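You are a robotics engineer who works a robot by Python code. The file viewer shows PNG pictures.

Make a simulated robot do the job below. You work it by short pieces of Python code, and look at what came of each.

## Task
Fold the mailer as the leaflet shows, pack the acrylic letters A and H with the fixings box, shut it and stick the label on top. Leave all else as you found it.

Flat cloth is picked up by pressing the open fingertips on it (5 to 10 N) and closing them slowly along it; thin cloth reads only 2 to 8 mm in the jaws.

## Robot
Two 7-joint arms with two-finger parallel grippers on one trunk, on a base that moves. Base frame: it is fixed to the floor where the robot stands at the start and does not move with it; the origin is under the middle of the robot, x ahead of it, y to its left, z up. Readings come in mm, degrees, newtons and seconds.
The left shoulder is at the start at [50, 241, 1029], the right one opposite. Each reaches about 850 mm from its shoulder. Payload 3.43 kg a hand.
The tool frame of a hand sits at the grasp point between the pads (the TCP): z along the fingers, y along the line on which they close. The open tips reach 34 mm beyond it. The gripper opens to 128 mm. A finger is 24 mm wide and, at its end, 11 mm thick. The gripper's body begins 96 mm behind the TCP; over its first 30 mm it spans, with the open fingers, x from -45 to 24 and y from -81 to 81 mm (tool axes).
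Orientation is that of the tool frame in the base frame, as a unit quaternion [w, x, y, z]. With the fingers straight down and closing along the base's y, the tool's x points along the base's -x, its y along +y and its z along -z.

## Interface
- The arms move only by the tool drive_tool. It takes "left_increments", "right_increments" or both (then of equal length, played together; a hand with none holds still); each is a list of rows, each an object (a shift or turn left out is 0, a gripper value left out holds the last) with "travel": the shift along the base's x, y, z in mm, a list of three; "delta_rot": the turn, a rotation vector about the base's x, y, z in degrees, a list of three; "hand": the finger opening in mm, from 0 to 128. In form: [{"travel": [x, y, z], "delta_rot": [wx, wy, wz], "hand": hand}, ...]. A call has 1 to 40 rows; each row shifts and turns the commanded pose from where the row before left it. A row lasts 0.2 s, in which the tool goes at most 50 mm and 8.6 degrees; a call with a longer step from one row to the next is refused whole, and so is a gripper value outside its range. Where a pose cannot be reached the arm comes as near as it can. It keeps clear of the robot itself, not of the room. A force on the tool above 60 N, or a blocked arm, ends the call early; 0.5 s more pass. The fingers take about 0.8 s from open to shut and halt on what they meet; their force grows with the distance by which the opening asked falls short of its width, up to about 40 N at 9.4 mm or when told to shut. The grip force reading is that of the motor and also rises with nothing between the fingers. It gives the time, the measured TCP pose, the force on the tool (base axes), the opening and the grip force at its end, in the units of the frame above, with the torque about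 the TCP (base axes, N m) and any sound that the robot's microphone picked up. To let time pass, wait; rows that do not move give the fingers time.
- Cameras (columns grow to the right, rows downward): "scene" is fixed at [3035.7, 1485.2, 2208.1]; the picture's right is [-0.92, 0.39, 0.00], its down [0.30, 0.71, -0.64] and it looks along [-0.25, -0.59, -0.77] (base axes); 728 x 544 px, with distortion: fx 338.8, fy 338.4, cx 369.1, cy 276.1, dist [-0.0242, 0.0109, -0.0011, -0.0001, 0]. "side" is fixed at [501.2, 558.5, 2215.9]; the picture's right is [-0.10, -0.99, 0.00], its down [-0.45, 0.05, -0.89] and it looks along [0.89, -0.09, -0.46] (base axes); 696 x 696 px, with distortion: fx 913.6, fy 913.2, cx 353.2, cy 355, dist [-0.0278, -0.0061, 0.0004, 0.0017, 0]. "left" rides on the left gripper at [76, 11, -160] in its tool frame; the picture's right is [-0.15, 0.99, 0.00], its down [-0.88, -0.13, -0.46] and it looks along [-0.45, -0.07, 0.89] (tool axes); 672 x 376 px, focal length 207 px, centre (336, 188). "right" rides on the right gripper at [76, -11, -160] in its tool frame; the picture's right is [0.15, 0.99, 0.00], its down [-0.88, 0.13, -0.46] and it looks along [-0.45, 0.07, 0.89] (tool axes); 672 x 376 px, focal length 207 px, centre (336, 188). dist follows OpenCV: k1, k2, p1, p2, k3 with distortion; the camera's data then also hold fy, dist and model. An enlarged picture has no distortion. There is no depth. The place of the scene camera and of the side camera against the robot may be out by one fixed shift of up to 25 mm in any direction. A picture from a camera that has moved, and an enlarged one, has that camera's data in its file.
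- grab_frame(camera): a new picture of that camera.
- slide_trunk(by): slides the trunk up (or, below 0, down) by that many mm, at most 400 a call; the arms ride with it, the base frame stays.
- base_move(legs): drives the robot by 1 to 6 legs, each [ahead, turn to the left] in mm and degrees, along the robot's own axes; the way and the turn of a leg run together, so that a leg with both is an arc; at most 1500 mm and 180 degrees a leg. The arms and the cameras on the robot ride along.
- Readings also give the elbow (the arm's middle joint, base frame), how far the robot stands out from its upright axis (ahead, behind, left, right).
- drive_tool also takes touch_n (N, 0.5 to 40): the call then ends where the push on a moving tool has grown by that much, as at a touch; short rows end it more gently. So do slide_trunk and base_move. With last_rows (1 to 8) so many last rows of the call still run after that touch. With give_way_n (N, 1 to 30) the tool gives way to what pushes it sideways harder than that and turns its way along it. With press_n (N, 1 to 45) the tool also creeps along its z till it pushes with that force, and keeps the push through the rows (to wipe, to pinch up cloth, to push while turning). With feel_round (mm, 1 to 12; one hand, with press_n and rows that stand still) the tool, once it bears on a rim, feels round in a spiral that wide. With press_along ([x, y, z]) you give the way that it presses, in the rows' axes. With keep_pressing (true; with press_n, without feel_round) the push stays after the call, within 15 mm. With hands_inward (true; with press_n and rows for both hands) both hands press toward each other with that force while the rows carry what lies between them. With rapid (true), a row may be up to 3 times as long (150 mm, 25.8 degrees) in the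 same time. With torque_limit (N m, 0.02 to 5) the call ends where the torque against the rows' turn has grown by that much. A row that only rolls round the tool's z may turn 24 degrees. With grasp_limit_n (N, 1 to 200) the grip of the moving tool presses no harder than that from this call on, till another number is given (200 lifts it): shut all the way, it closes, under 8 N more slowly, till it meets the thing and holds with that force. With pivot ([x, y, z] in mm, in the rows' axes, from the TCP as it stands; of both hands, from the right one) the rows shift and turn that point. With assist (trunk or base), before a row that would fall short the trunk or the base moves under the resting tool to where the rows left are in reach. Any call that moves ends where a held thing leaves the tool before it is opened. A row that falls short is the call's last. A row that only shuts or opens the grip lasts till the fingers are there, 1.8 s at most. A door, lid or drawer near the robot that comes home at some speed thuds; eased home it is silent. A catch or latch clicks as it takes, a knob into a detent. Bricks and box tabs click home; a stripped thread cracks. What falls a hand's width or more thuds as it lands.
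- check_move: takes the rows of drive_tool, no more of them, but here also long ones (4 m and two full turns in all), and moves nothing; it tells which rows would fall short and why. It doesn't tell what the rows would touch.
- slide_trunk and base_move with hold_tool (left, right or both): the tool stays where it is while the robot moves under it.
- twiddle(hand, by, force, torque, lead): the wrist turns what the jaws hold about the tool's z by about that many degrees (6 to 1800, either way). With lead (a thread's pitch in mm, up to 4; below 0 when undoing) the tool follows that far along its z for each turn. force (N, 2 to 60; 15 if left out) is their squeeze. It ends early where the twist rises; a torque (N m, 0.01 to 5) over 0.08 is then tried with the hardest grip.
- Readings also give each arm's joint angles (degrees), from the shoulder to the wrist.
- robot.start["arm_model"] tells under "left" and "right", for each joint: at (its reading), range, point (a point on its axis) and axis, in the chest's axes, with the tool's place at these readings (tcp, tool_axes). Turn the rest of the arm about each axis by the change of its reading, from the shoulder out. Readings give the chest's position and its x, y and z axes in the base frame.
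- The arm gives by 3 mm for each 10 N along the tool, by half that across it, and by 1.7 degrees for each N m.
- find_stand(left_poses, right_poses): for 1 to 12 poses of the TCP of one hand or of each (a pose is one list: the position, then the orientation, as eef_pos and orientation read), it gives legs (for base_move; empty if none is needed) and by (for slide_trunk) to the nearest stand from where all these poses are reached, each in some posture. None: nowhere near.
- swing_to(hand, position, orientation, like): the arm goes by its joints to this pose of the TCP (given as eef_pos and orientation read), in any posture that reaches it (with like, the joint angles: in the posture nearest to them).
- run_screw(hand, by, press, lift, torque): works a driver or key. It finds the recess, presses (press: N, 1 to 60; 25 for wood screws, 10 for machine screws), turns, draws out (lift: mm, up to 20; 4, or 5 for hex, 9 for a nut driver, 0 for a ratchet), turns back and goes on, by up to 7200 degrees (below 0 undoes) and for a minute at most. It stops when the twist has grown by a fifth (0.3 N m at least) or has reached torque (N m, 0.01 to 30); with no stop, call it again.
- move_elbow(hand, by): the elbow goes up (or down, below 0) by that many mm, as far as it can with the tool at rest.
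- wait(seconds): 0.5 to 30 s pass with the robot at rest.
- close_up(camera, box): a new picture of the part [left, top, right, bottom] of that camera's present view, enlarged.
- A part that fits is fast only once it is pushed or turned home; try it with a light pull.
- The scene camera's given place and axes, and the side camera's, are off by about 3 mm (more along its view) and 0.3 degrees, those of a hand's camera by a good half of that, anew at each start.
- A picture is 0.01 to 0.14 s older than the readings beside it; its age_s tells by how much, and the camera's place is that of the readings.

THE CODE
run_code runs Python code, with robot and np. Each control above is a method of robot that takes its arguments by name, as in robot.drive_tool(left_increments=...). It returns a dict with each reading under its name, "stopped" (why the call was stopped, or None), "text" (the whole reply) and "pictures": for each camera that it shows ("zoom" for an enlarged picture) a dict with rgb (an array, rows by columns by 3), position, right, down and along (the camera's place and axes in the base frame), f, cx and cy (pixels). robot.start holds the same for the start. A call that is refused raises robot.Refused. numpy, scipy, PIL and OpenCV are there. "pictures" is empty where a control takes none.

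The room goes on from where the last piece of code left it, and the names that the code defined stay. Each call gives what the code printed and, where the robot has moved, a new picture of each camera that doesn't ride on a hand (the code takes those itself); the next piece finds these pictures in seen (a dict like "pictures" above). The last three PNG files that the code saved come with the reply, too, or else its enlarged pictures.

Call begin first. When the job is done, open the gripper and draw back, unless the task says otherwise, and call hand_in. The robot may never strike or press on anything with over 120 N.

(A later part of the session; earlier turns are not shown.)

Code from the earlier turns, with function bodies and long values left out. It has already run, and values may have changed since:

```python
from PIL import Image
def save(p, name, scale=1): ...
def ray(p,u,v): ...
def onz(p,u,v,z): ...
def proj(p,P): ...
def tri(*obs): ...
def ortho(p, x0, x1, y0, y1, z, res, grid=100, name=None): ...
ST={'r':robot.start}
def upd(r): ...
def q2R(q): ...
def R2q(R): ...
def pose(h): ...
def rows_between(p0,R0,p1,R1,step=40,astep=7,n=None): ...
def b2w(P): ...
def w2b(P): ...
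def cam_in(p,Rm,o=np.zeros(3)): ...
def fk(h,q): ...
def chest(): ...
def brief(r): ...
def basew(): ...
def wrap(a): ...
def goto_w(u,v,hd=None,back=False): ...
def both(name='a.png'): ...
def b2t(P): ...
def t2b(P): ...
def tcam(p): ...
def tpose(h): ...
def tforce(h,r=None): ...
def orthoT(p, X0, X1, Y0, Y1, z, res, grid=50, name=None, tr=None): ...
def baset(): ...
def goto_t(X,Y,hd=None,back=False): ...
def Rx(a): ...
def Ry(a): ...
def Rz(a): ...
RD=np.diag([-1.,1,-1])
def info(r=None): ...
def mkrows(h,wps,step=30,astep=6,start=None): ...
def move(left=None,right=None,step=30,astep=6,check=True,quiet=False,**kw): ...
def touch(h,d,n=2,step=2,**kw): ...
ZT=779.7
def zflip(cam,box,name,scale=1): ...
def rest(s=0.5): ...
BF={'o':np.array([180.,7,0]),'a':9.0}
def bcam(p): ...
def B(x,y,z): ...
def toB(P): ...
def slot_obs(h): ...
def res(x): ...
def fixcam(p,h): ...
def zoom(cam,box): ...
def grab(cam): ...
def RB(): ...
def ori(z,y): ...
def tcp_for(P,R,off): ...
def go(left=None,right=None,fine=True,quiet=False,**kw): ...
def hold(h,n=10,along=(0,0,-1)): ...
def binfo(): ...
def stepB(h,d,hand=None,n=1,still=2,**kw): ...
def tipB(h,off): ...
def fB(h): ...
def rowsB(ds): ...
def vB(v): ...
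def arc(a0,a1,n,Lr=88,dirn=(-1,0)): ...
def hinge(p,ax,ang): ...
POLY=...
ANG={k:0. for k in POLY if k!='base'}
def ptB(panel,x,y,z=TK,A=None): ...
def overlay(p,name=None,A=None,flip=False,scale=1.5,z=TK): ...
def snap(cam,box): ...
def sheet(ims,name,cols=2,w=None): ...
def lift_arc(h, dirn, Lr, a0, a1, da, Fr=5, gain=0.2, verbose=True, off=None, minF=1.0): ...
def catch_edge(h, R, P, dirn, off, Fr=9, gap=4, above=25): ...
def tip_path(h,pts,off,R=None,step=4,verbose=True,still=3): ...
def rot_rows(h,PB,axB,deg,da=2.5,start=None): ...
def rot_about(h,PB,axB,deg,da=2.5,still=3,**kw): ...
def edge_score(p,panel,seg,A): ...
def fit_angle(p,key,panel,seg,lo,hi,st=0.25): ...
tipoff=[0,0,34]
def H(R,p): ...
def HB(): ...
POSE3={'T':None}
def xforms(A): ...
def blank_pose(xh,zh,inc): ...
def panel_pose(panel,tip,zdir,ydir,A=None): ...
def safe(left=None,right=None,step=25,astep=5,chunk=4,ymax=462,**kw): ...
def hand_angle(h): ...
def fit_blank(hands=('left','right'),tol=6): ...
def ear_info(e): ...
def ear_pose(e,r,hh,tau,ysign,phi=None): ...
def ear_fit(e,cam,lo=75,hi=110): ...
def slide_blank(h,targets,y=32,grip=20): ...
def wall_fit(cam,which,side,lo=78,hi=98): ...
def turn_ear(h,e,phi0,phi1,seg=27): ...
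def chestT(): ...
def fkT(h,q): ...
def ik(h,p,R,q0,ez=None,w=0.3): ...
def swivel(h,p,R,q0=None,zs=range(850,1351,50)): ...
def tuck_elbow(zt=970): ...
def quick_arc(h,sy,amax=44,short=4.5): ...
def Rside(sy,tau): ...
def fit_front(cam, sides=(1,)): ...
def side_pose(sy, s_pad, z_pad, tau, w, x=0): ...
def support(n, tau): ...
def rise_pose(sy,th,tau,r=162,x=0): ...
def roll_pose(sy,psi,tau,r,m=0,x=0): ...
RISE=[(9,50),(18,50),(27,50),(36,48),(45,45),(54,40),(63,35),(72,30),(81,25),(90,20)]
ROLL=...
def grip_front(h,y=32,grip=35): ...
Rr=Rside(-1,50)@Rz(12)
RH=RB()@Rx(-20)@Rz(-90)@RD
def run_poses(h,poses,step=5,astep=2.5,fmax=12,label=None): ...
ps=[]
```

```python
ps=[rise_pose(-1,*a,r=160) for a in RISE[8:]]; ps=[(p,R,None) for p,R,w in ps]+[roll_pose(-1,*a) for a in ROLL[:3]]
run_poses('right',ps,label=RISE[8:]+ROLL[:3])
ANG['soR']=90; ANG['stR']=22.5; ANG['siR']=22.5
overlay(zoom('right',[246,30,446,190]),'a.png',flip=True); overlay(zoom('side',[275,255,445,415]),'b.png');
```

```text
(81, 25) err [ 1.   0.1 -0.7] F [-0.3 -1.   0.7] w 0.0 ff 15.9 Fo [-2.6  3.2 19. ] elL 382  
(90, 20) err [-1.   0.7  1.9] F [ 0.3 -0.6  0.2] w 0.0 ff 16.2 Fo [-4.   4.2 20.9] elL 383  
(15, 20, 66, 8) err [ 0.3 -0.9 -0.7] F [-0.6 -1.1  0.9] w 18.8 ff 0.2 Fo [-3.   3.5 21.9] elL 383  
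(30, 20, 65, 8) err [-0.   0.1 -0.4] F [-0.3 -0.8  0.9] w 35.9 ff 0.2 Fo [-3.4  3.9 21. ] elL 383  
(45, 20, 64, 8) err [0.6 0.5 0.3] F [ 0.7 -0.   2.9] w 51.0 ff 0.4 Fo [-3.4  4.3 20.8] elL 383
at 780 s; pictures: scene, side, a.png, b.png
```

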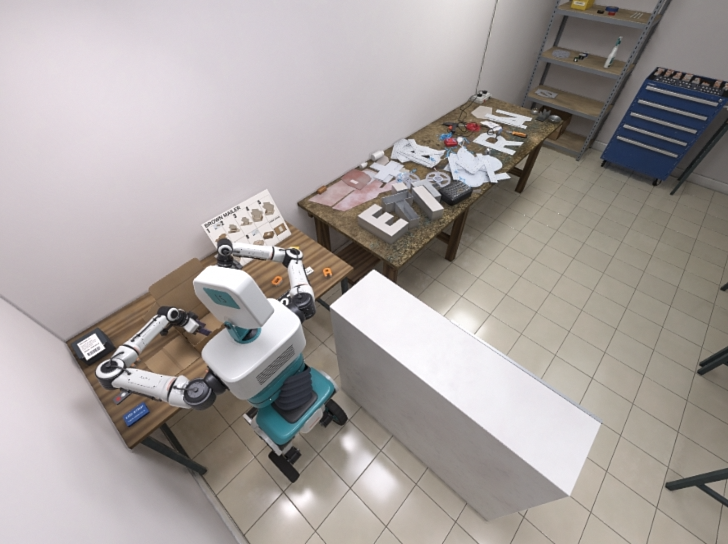

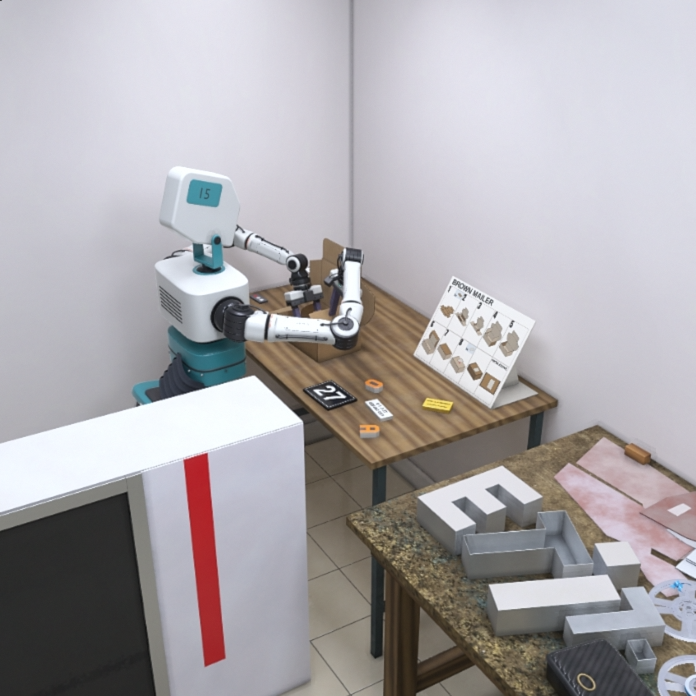

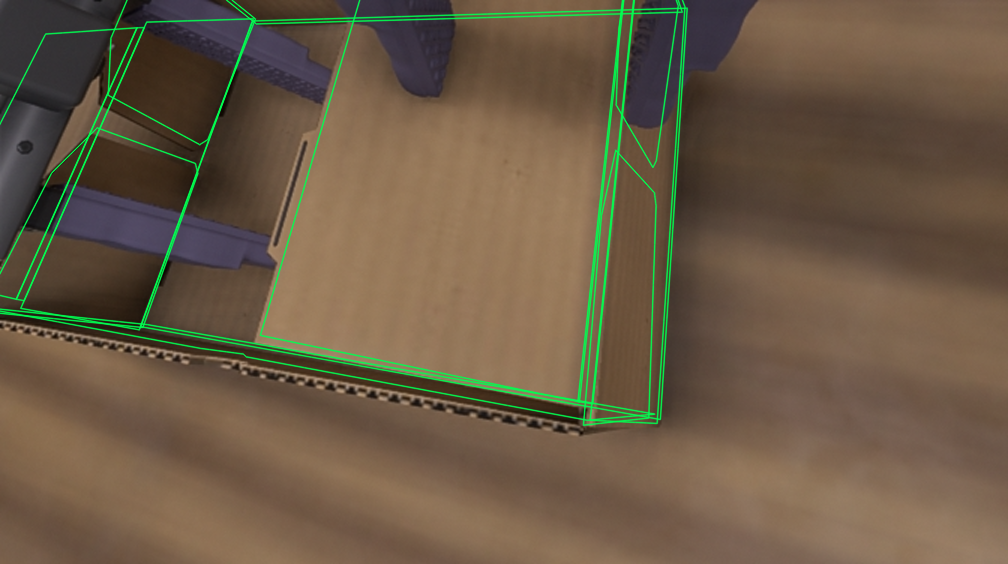

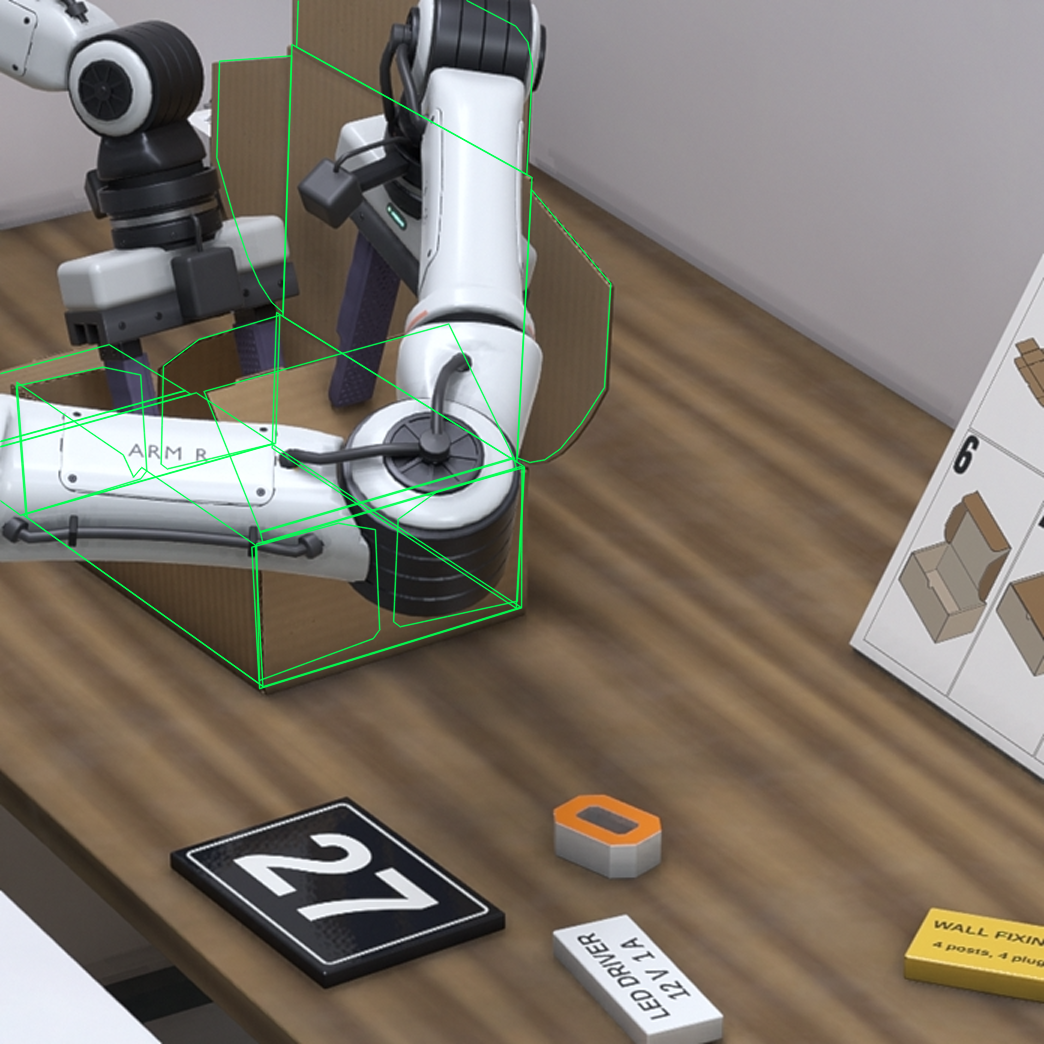

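```python
print(ROLL); print(RISE); print(ANG); print(BF)
info()
```

```text
[(15, 20, 66, 8), (30, 20, 65, 8), (45, 20, 64, 8), (60, 20, 63, 5), (75, 20, 62, 2), (90, 20, 61, 0), (105, 15, 60, 0), (120, 10, 60, 0), (135, 5, 60, 0), (150, 0, 60, 0), (160, 0, 60, 0), (170, 0, 60, 0)]
[(9, 50), (18, 50), (27, 50), (36, 48), (45, 45), (54, 40), (63, 35), (72, 30), (81, 25), (90, 20)]
{'front': 88, 'back': 86.8, 'lid': 0, 'tuck': 0.0, 'feL': 91.5, 'beL': 91.5, 'soL': 0.0, 'stL': 0.0, 'siL': 0.0, 'wL': 0.0, 'feR': 92, 'beR': 92.75, 'soR': 90, 'stR': 22.5, 'siR': 22.5, 'wR': 0.0}
{'o': array([243.07,   7.79,   0.  ]), 'a': np.float64(3.5386333423608374)}
t=780.0 stop=None
 left: tcp=[234.7  51.2 819.7] z=[ 0.02 -0.35 -0.94] y=[ 1.    0.06 -0.  ] F=[-3.6  4.1 20.8] w=69.3 ff=0.0 el=[  75.  383. 1096.] q=[99, 33, -106, 99, 105, -60, -28]
 right: tcp=[ 251.7 -120.7  941.8] z=[-0.02  0.34 -0.94] y=[-0.06  0.94  0.34] F=[0.7 0.  2.9] w=51.0 ff=0.4 el=[ 103. -419. 1034.] q=[81, 36, -58, 95, -84, 100, -121]
at 780 s; pictures: none, as the robot has not moved
```

```python
run_poses('right',[roll_pose(-1,*a) for a in ROLL[3:8]],label=ROLL[3:8])
ANG['stR']=60;ANG['siR']=60
overlay(grab('right'),'a.png',flip=True); overlay(zoom('side',[255,235,445,415]),'b.png'); overlay(grab('left'),'c.png',flip=True)
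```

```text
(60, 20, 63, 5) err [-1.1  1.1  1.8] F [0.1 0.8 3. ] w 58.3 ff 0.4 Fo [-2.7  4.  20.6] elL 383  
(75, 20, 62, 2) err [ 0.5 -0.6 -1.3] F [-2.  -0.4  1.5] w 71.4 ff 0.1 Fo [-3.3  2.8 20. ] elL 383  
(90, 20, 61, 0) err [ 0.7 -0.3  0.3] F [0.9 0.3 2.5] w 71.3 ff 0.3 Fo [-2.   3.4 20.8] elL 383  
(105, 15, 60, 0) err [-0.5  0.3 -1.3] F [-1.4  1.7  1.4] w 67.6 ff 0.5 Fo [-2.2  3.8 19.7] elL 383  
(120, 10, 60, 0) err [-0.1 -0.3  1.7] F [-0.2 -0.2  1.4] w 60.8 ff 0.4 Fo [-2.8  4.3 20.7] elL 383
at 787 s; pictures: scene, side, a.png, b.png, c.png
```

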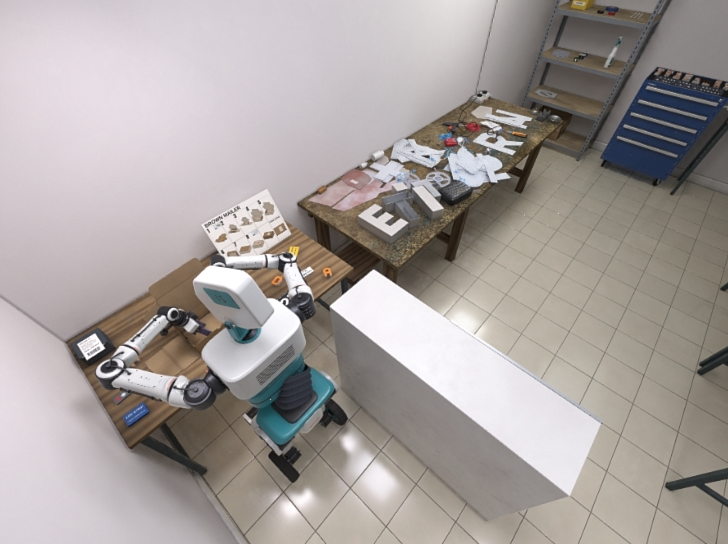

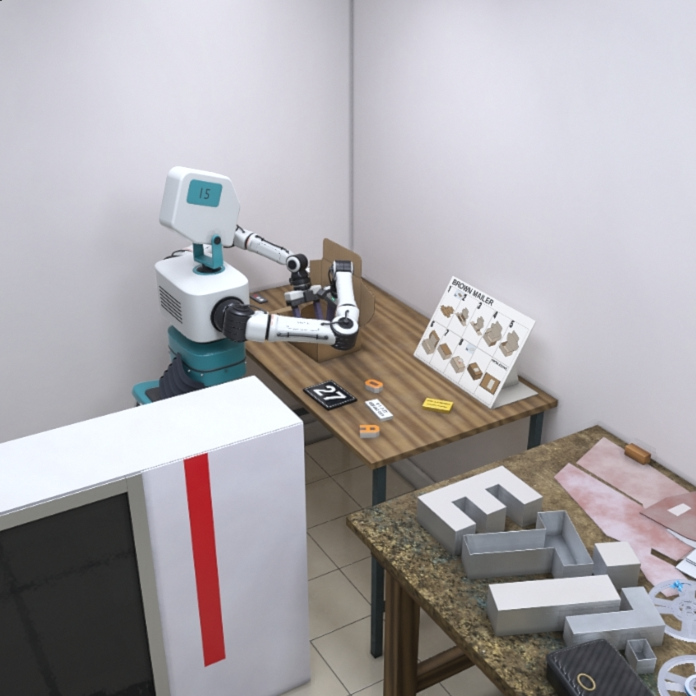

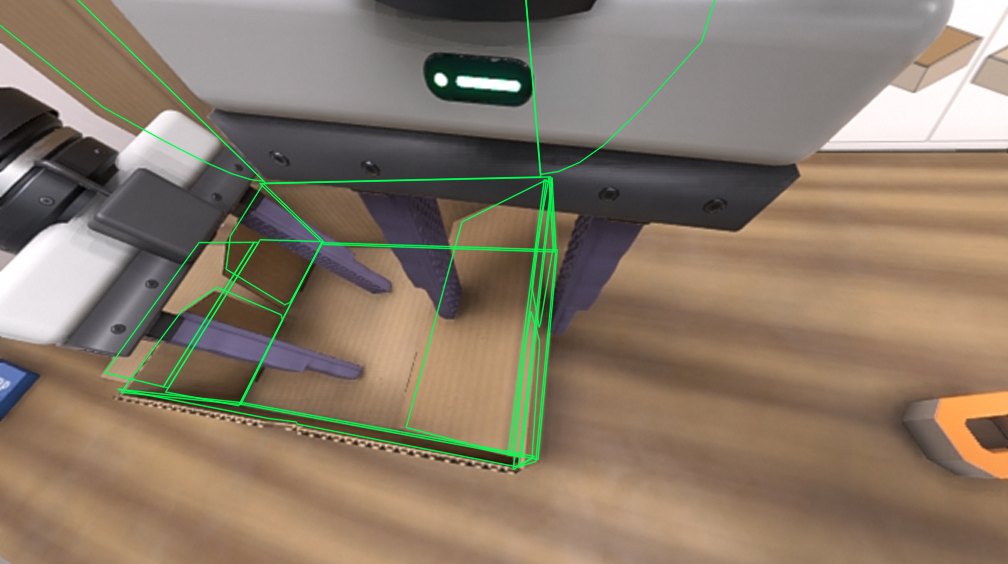

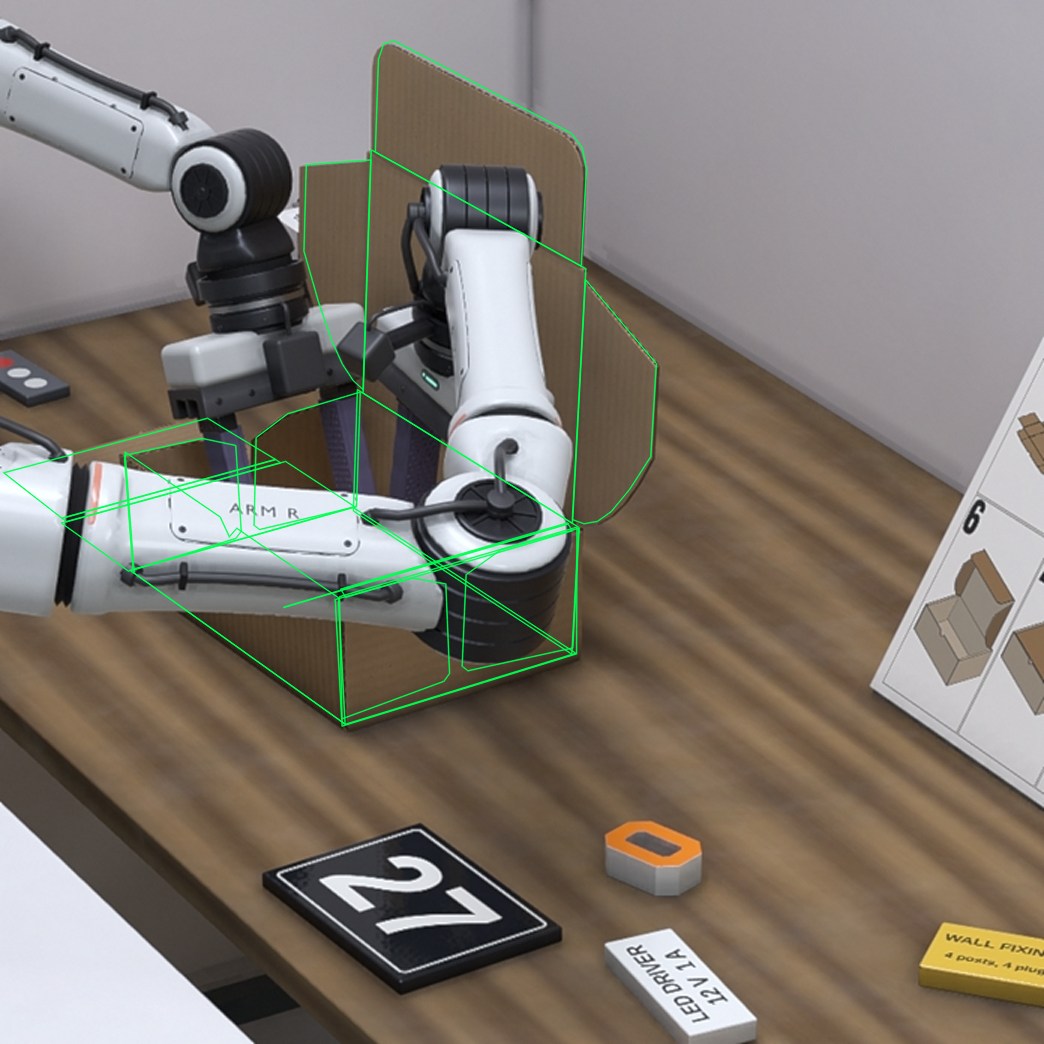

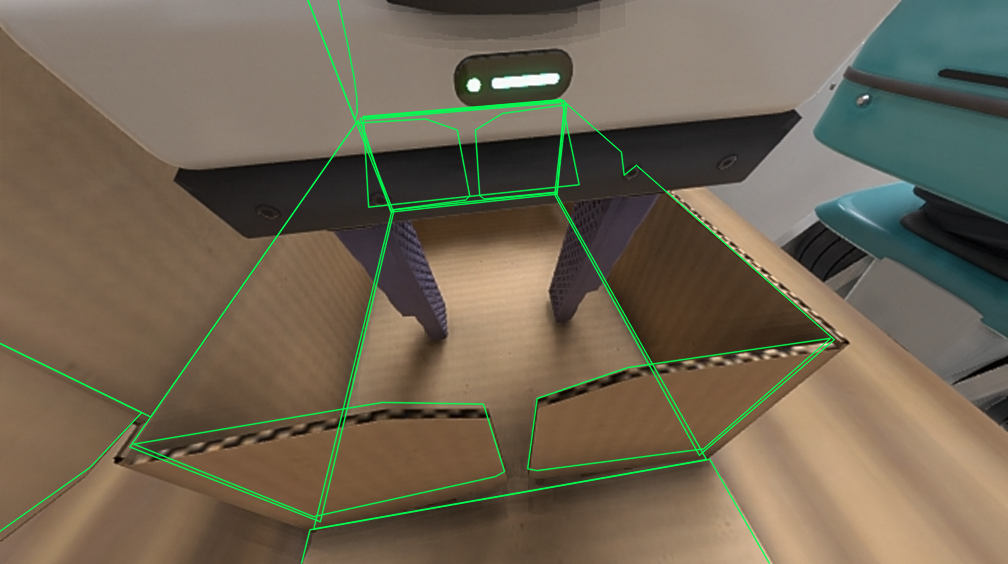

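```python
run_poses('right',[roll_pose(-1,*a) for a in ROLL[8:]],label=ROLL[8:])
ANG['stR']=85;ANG['siR']=85
binfo()
overlay(grab('right'),'a.png',flip=True); z=zoom('right',[220,20,440,260]); save(z['rgb'][::-1,::-1],'b.png') if False else Image.fromarray(np.asarray(z['rgb']).astype(np.uint8)[::-1,::-1]).save('b.png')
```

```text
(135, 5, 60, 0) err [0.6 1.3 0. ] F [-0.8  0.7  0.2] w 51.0 ff 0.4 Fo [-2.   3.2 20.8] elL 383  
(150, 0, 60, 0) err [ 1.6  0.1 -1.4] F [0.5 0.7 2. ] w 39.5 ff 0.1 Fo [-2.9  3.7 20.2] elL 383  
(160, 0, 60, 0) err [-1.9 -1.   0.6] F [0.2 1.  1.8] w 29.9 ff 1.3 Fo [-3.1  3.5 20.3] elL 383  
(170, 0, 60, 0) err [-1.6  1.9  1.5] F [-2.6  3.2  7. ] w 24.4 ff 18.2 Fo [-0.4  1.4 19.8] elL 383  
  B left tcp [-5.5 43.5 40. ] tip [-5.4 31.7  8.1] F [-0.4  1.4 19.8] w 69.4
  B right tcp [  -1.6 -121.7   67.6] tip [  -1.6 -121.2   33.6] F [-2.6  3.2  7. ] w 24.4
at 792 s; pictures: scene, side, a.png, b.png
```

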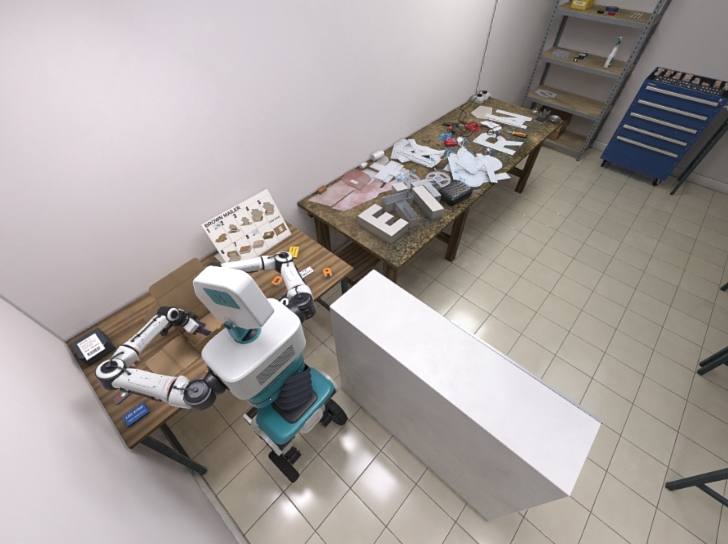

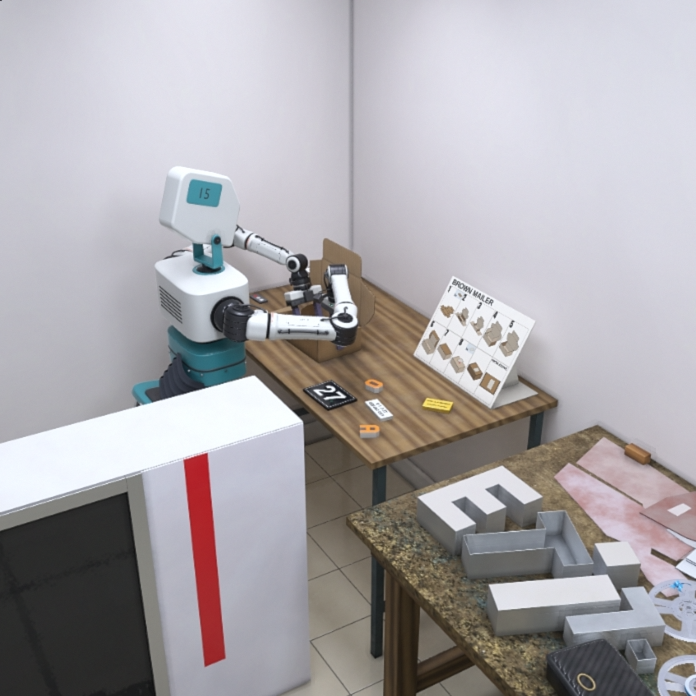

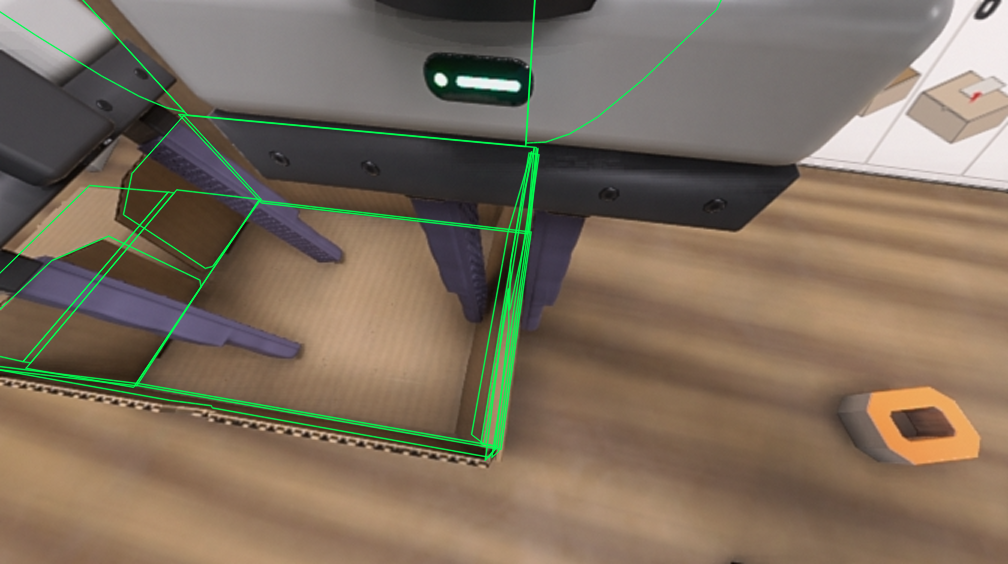

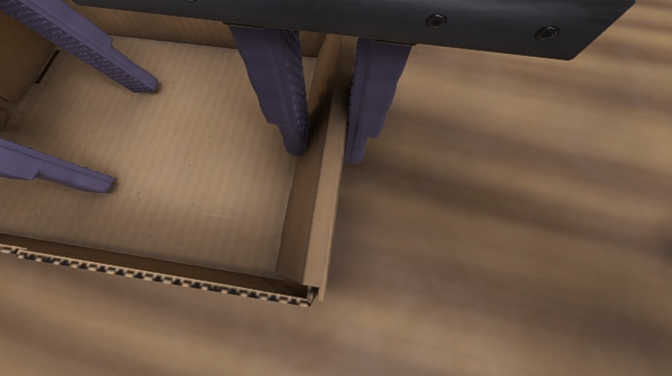

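```python
def snd(r):
    return [l for l in r['text'].split('\n') if any(k in l.lower() for k in('sound','click','hear','microph','thud'))]
r=stepB('right',[0,-3,-1],hand=16,n=3,still=4,grasp_limit_n=35); binfo(); print(r['right_finger_force'],snd(r)); print(r['text'])
```

```text
B left tcp [-5.4 43.6 40. ] tip [-5.4 31.7  8.1] F [-0.9  0.8 19.2] w 69.4
  B right tcp [  -1.2 -122.2   68.9] tip [  -1.3 -121.4   34.9] F [-0.3  7.5  8.5] w 21.6
22.0 []
t: 793.2
left_eef_pos: [3437.2, 409.4, 819.7]
left_orientation: [0.044, 0.954, 0.242, -0.172]
left_contact_force: [0.3, 1.2, 19.2]
left_mean force: [0.29, 1.04, 19.26]
left_still pressing with: 20
left_torque: [0.16, 0.03, 0.0]
left_gripper_width: 69.4
left_finger_force: 0.0
left_joint angles: [98.7, 33.2, -105.8, 99.0, 105.4, -59.8, -28.1]
left_elbow: [3671.0, 694.1, 1095.5]
right_eef_pos: [3293.3, 326.8, 848.6]
right_orientation: [0.005, 0.509, 0.86, 0.011]
right_contact_force: [6.5, 3.8, 8.5]
right_mean force: [6.2, 4.96, 8.38]
right_torque: [0.34, -0.48, 0.01]
right_gripper_width: 21.6
right_finger_force: 22.0
right_joint angles: [80.4, 28.7, -73.6, 95.1, -96.7, 101.1, -116.9]
right_elbow: [2995.2, 333.3, 1023.4]
right joints allow a turn about the tool's z of: [290.0, -50.0]
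trunk travel left (down, up): [-238.0, 163.0]
robot x, y, heading: [3176.5, 793.8, -62.6]
stands out: [529.0, 280.0, 462.0, 439.0]
chest position: [3175.0, 796.7, 1062.5]
chest axes: [[0.4574, -0.8892, 0.0023], [0.8892, 0.4574, -0.0007], [-0.0004, 0.0024, 1.0]]
at 793 s; pictures: scene, side
```

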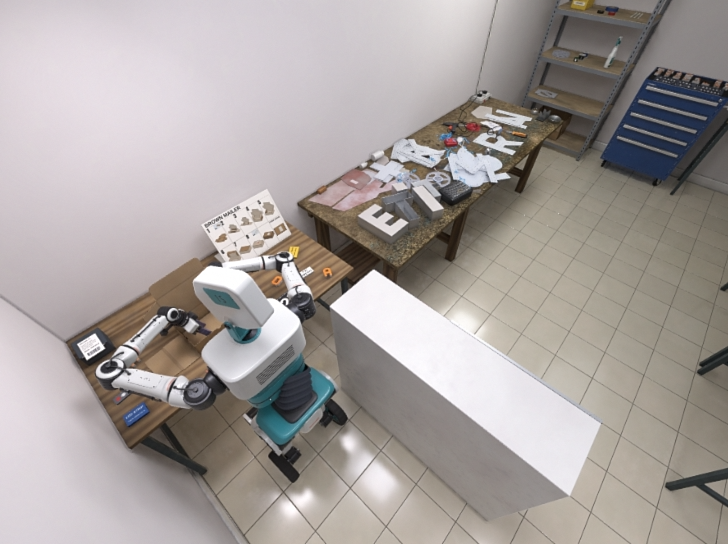

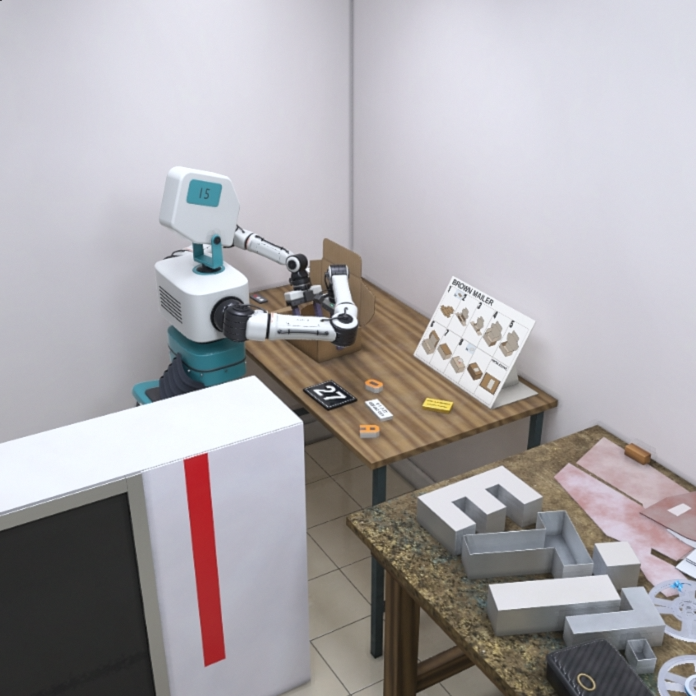

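```python
z=zoom('right',[250,90,380,210]); Image.fromarray(np.asarray(z['rgb']).astype(np.uint8)[::-1,::-1]).save('a.png')
overlay(z,'b.png',flip=True)
print(POLY['siR'], POLY['stR'])
```

```text
[(-84, -227.5), (84, -227.5), (81, -313.5), (-81, -313.5)] [(-84, -221), (84, -221), (84, -227.5), (-84, -227.5)]
at 793 s; pictures: a.png, b.png
```

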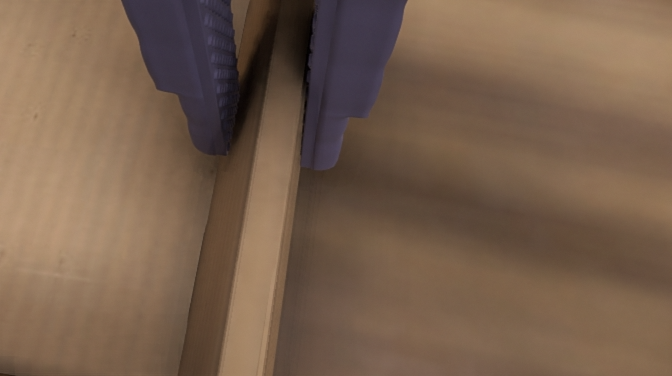

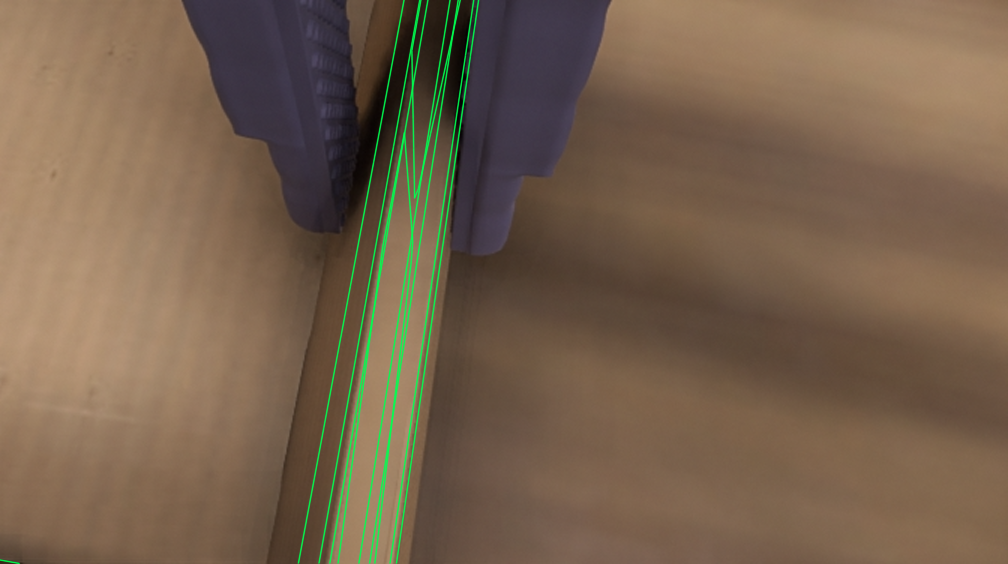

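```python
r=stepB('right',[0,0,2.5],n=2,still=3); binfo(); print(r['right_finger_force'],snd(r))
r=stepB('right',[0,-1.5,0],hand=0,n=3,still=6,grasp_limit_n=35); binfo(); print(r['right_finger_force'],snd(r))
```

```text
B left tcp [-5.5 43.5 40. ] tip [-5.4 31.7  8.1] F [-0.5  1.4 19.9] w 69.4
  B right tcp [  -1.2 -122.2   69. ] tip [  -1.2 -121.5   35. ] F [-2.8  7.1  3.6] w 21.5
21.0 []
  B left tcp [-4.1 42.3 39.4] tip [-4.  30.5  7.5] F [ 0.   1.1 19.3] w 69.4
  B right tcp [  -1.  -124.9   69.4] tip [  -1.1 -124.    35.4] F [-0.5  8.   4.1] w 19.3
29.1 []
at 796 s; pictures: scene, side
```

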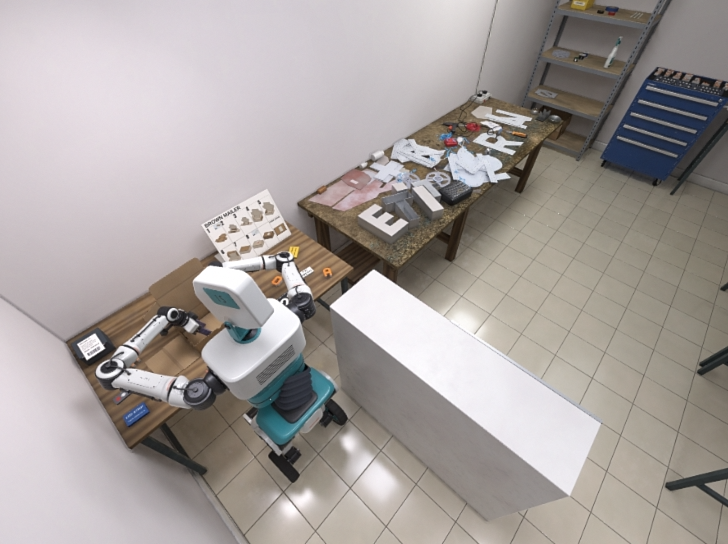

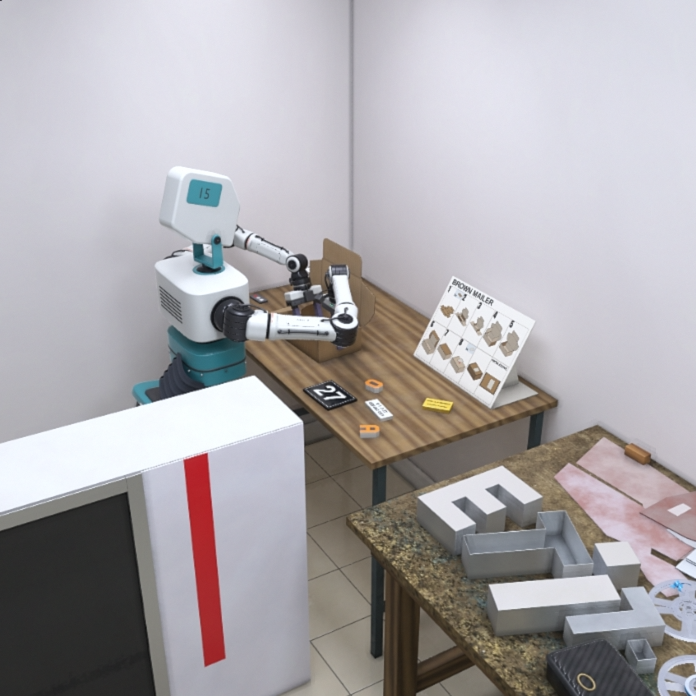

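```python
r=upd(robot.wait(seconds=1.5)); binfo(); print(r['right_finger_force'],snd(r))
z=zoom('right',[220,20,440,260]); Image.fromarray(np.asarray(z['rgb']).astype(np.uint8)[::-1,::-1]).save('a.png')
z=zoom('right',[290,20,400,130]); Image.fromarray(np.asarray(z['rgb']).astype(np.uint8)[::-1,::-1]).save('b.png')
z=zoom('side',[300,300,380,380]); Image.fromarray(np.asarray(z['rgb']).astype(np.uint8)).save('c.png')
```

```text
B left tcp [-4.1 42.3 39.4] tip [-4.  30.5  7.5] F [-1.   1.6 19.8] w 69.4
  B right tcp [  -1.1 -125.1   69.4] tip [  -1.1 -124.3   35.4] F [-0.3  7.4  3.9] w 19.0
28.3 []
at 798 s; pictures: scene, side, a.png, b.png, c.png
```

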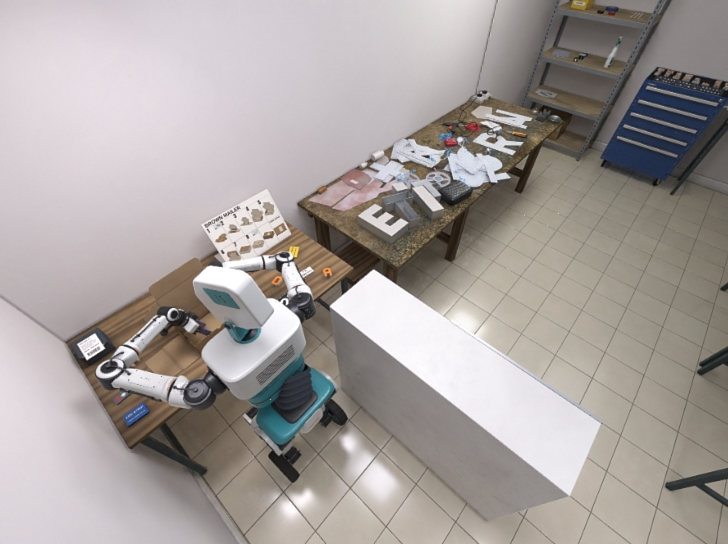

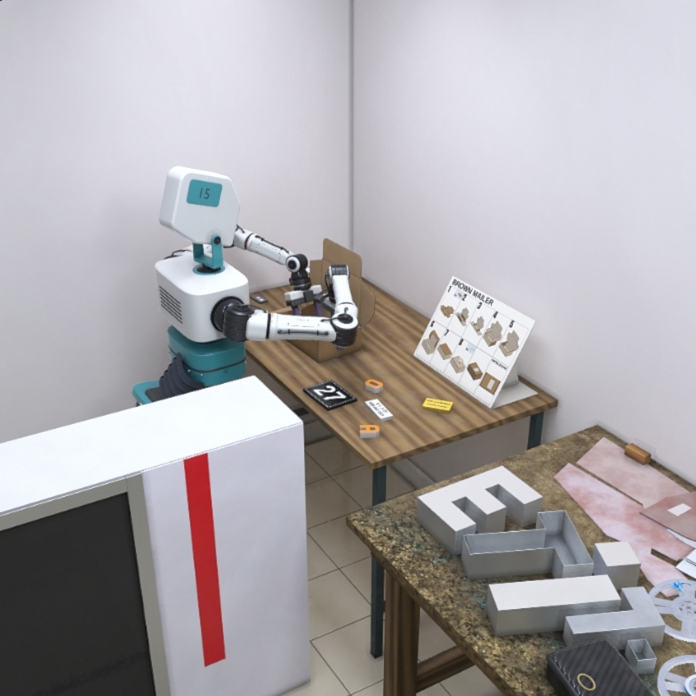

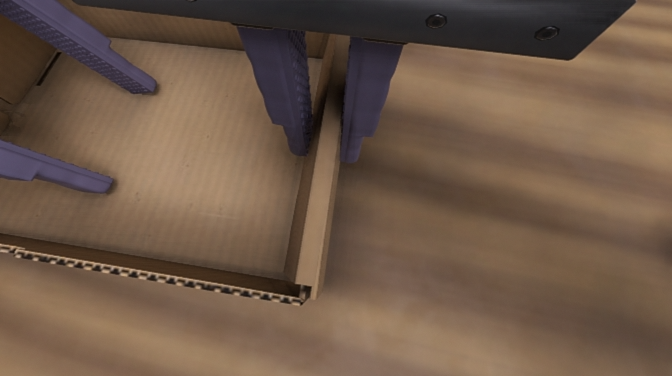

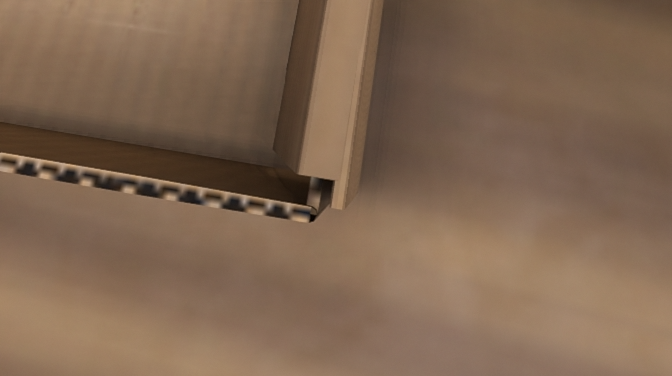

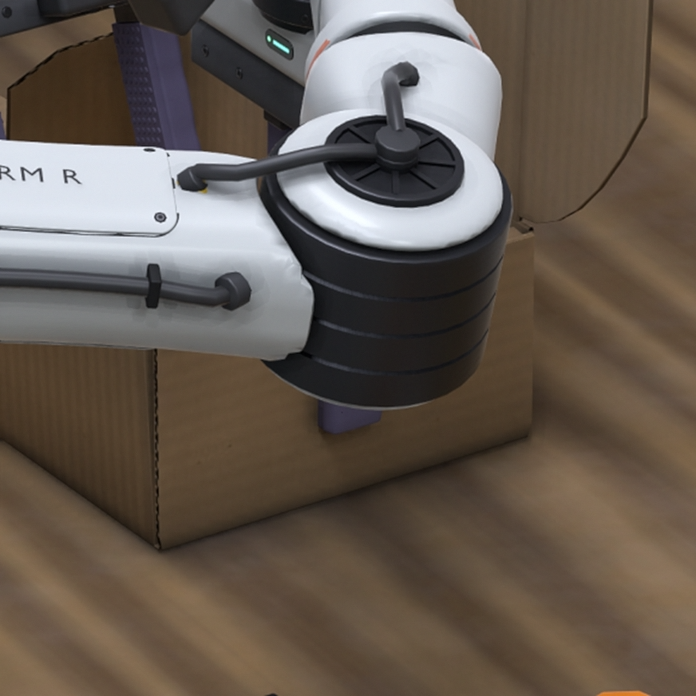

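```python
def flipimg(z,name): Image.fromarray(np.asarray(z['rgb']).astype(np.uint8)[::-1,::-1]).save(name)
z0=zoom('right',[290,20,400,130]); flipimg(z0,'a.png')
r=stepB('right',[0,2,-1],hand=32,n=2,still=4); binfo(); print(r['right_finger_force'],snd(r))
z1=zoom('right',[290,20,400,130]); flipimg(z1,'b.png')
z2=zoom('right',[220,20,440,260]); flipimg(z2,'c.png')
def bpt(z,u,v,zB,flip=True):
    h,w=np.asarray(z['rgb']).shape[:2]
    if flip: u,v=w-1-u,h-1-v
    tc=tcam(z); d=tc['along']+tc['right']*(u-tc['cx'])/tc['f']+tc['down']*(v-tc['cy'])/tc['f']
    t=(ZT+zB-tc['position'][2])/d[2]; return toB(tc['position']+t*d)
for nm,u,v,zz in [('low corner',274,150,4),('strip in',299,175,91),('strip out',333,180,91),('outer',347,208,90),('outer2',365,165,90)]:
    print(nm,bpt(z0,u,v,zz).round(1))
```

```text
B left tcp [-4.  42.2 39.4] tip [-4.  30.4  7.5] F [-1.6  1.7 19.1] w 69.4
  B right tcp [   0.3 -127.1   66.7] tip [   0.2 -127.3   32.7] F [ 0.5  0.5 -0.6] w 32.2
0.1 []
low corner [ -81.2 -109.7    4. ]
strip in [ -84.2 -127.4   91. ]
strip out [ -84.1 -133.4   91. ]
outer [ -87.9 -136.5   90. ]
outer2 [ -81.  -138.5   90. ]
at 799 s; pictures: scene, side, a.png, b.png, c.png
```

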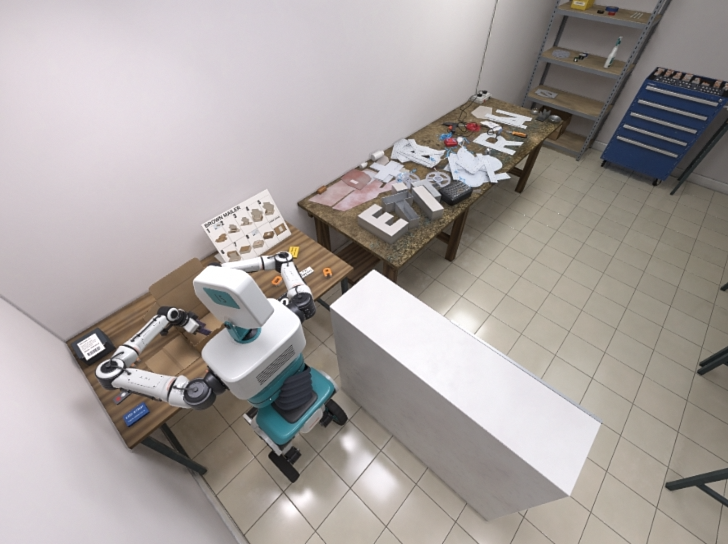

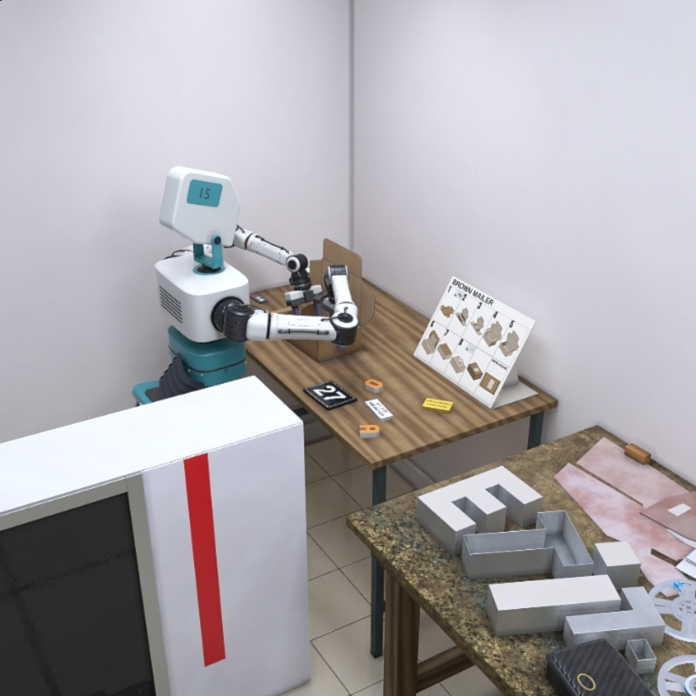

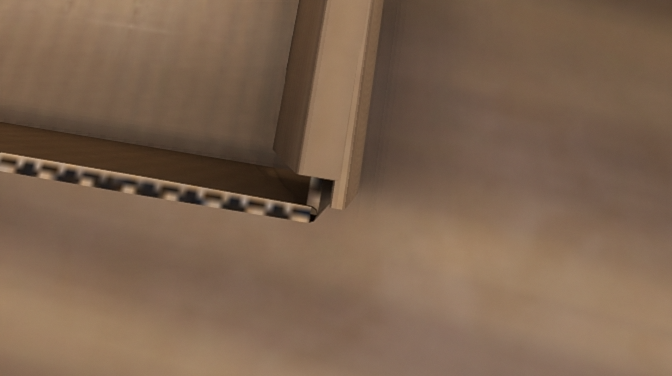

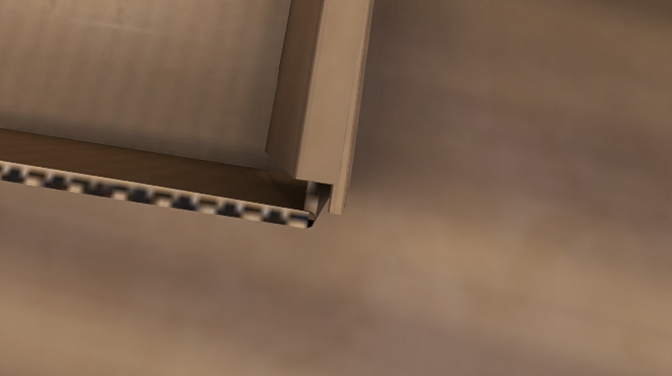

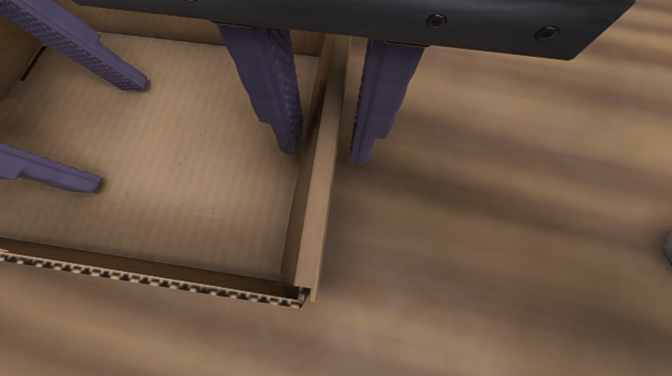

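```python
R0=Rside(-1,0)
r=stepB('right',[0,4,0],hand=42,n=2,still=3); 
go(right=[(B(0,-122.5,10+34),R0)],step=6,quiet=True); binfo()
for w,dy in [(28,0),(22,-1.5),(16,-1.5)]:
    r=stepB('right',[0,dy,0],hand=w,n=1,still=5,grasp_limit_n=200); binfo(); print(w,r['right_finger_force'],snd(r))
```

```text
B left tcp [-4.  42.2 39.4] tip [-4.  30.4  7.5] F [-1.4  2.1 20.2] w 69.4
  B right tcp [   0.2 -122.    44. ] tip [   0.1 -121.9   10. ] F [-0.3 -0.1 -0.5] w 42.1
  B left tcp [-4.  42.2 39.4] tip [-4.  30.4  7.5] F [-1.2  1.3 20.5] w 69.4
  B right tcp [   0.2 -121.4   43.8] tip [   0.1 -121.3    9.8] F [-0.5 -0.5  0.1] w 27.9
28 0.0 []
  B left tcp [-4.  42.1 39.4] tip [-3.9 30.1  7.6] F [-0.9  0.5 19.6] w 69.3
  B right tcp [   0.5 -122.7   43.8] tip [   0.5 -122.5    9.8] F [1.5 1.9 0.2] w 23.1
22 4.2 []
  B left tcp [-4.  42.1 39.4] tip [-4.  30.3  7.5] F [-1.2  1.6 19.9] w 69.3
  B right tcp [   0.8 -124.5   43.6] tip [   0.9 -124.1    9.6] F [ 2.8 -0.5  0.9] w 18.0
16 7.9 []
at 806 s; pictures: scene, side
```

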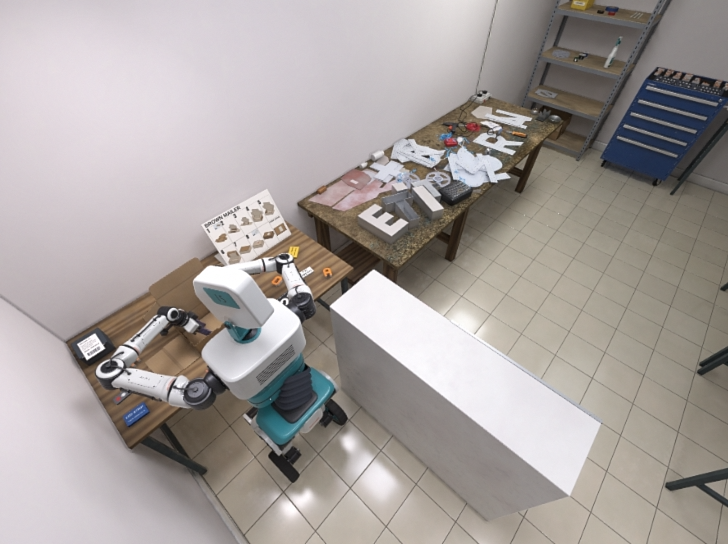

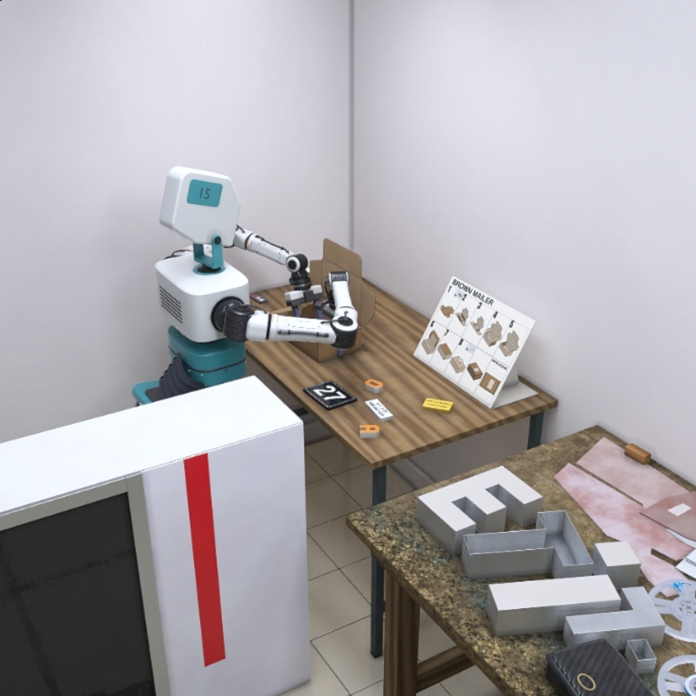

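```python
for w,dy in [(11,-2),(7,-1.5),(3.5,-0.5)]:
    r=stepB('right',[0,dy,0],hand=w,n=1,still=5); binfo(); print(w,r['right_finger_force'],snd(r))
z1=zoom('right',[290,20,400,130]); flipimg(z1,'b.png')
z2=zoom('right',[220,20,440,260]); flipimg(z2,'c.png')
```

```text
B left tcp [-4.  42.1 39.4] tip [-3.9 30.2  7.5] F [-1.4  0.8 20. ] w 69.3
  B right tcp [   0.8 -127.4   44.1] tip [   0.6 -127.1   10.1] F [ 0.3  0.3 -1. ] w 12.8
11 6.8 []
  B left tcp [-4.  42.1 39.4] tip [-4.  30.1  7.6] F [-1.7  1.5 20.1] w 69.3
  B right tcp [   0.7 -128.7   45.1] tip [   0.6 -128.4   11.1] F [1.7 2.4 0.1] w 9.7
7 11.7 []
  B left tcp [-4.  42.1 39.4] tip [-4.  30.1  7.6] F [-0.7  0.5 19.7] w 69.3
  B right tcp [   0.7 -128.9   45.1] tip [   0.5 -128.8   11.1] F [1.2 2.  1.1] w 9.0
3.5 20.2 []
at 810 s; pictures: scene, side, b.png, c.png
```

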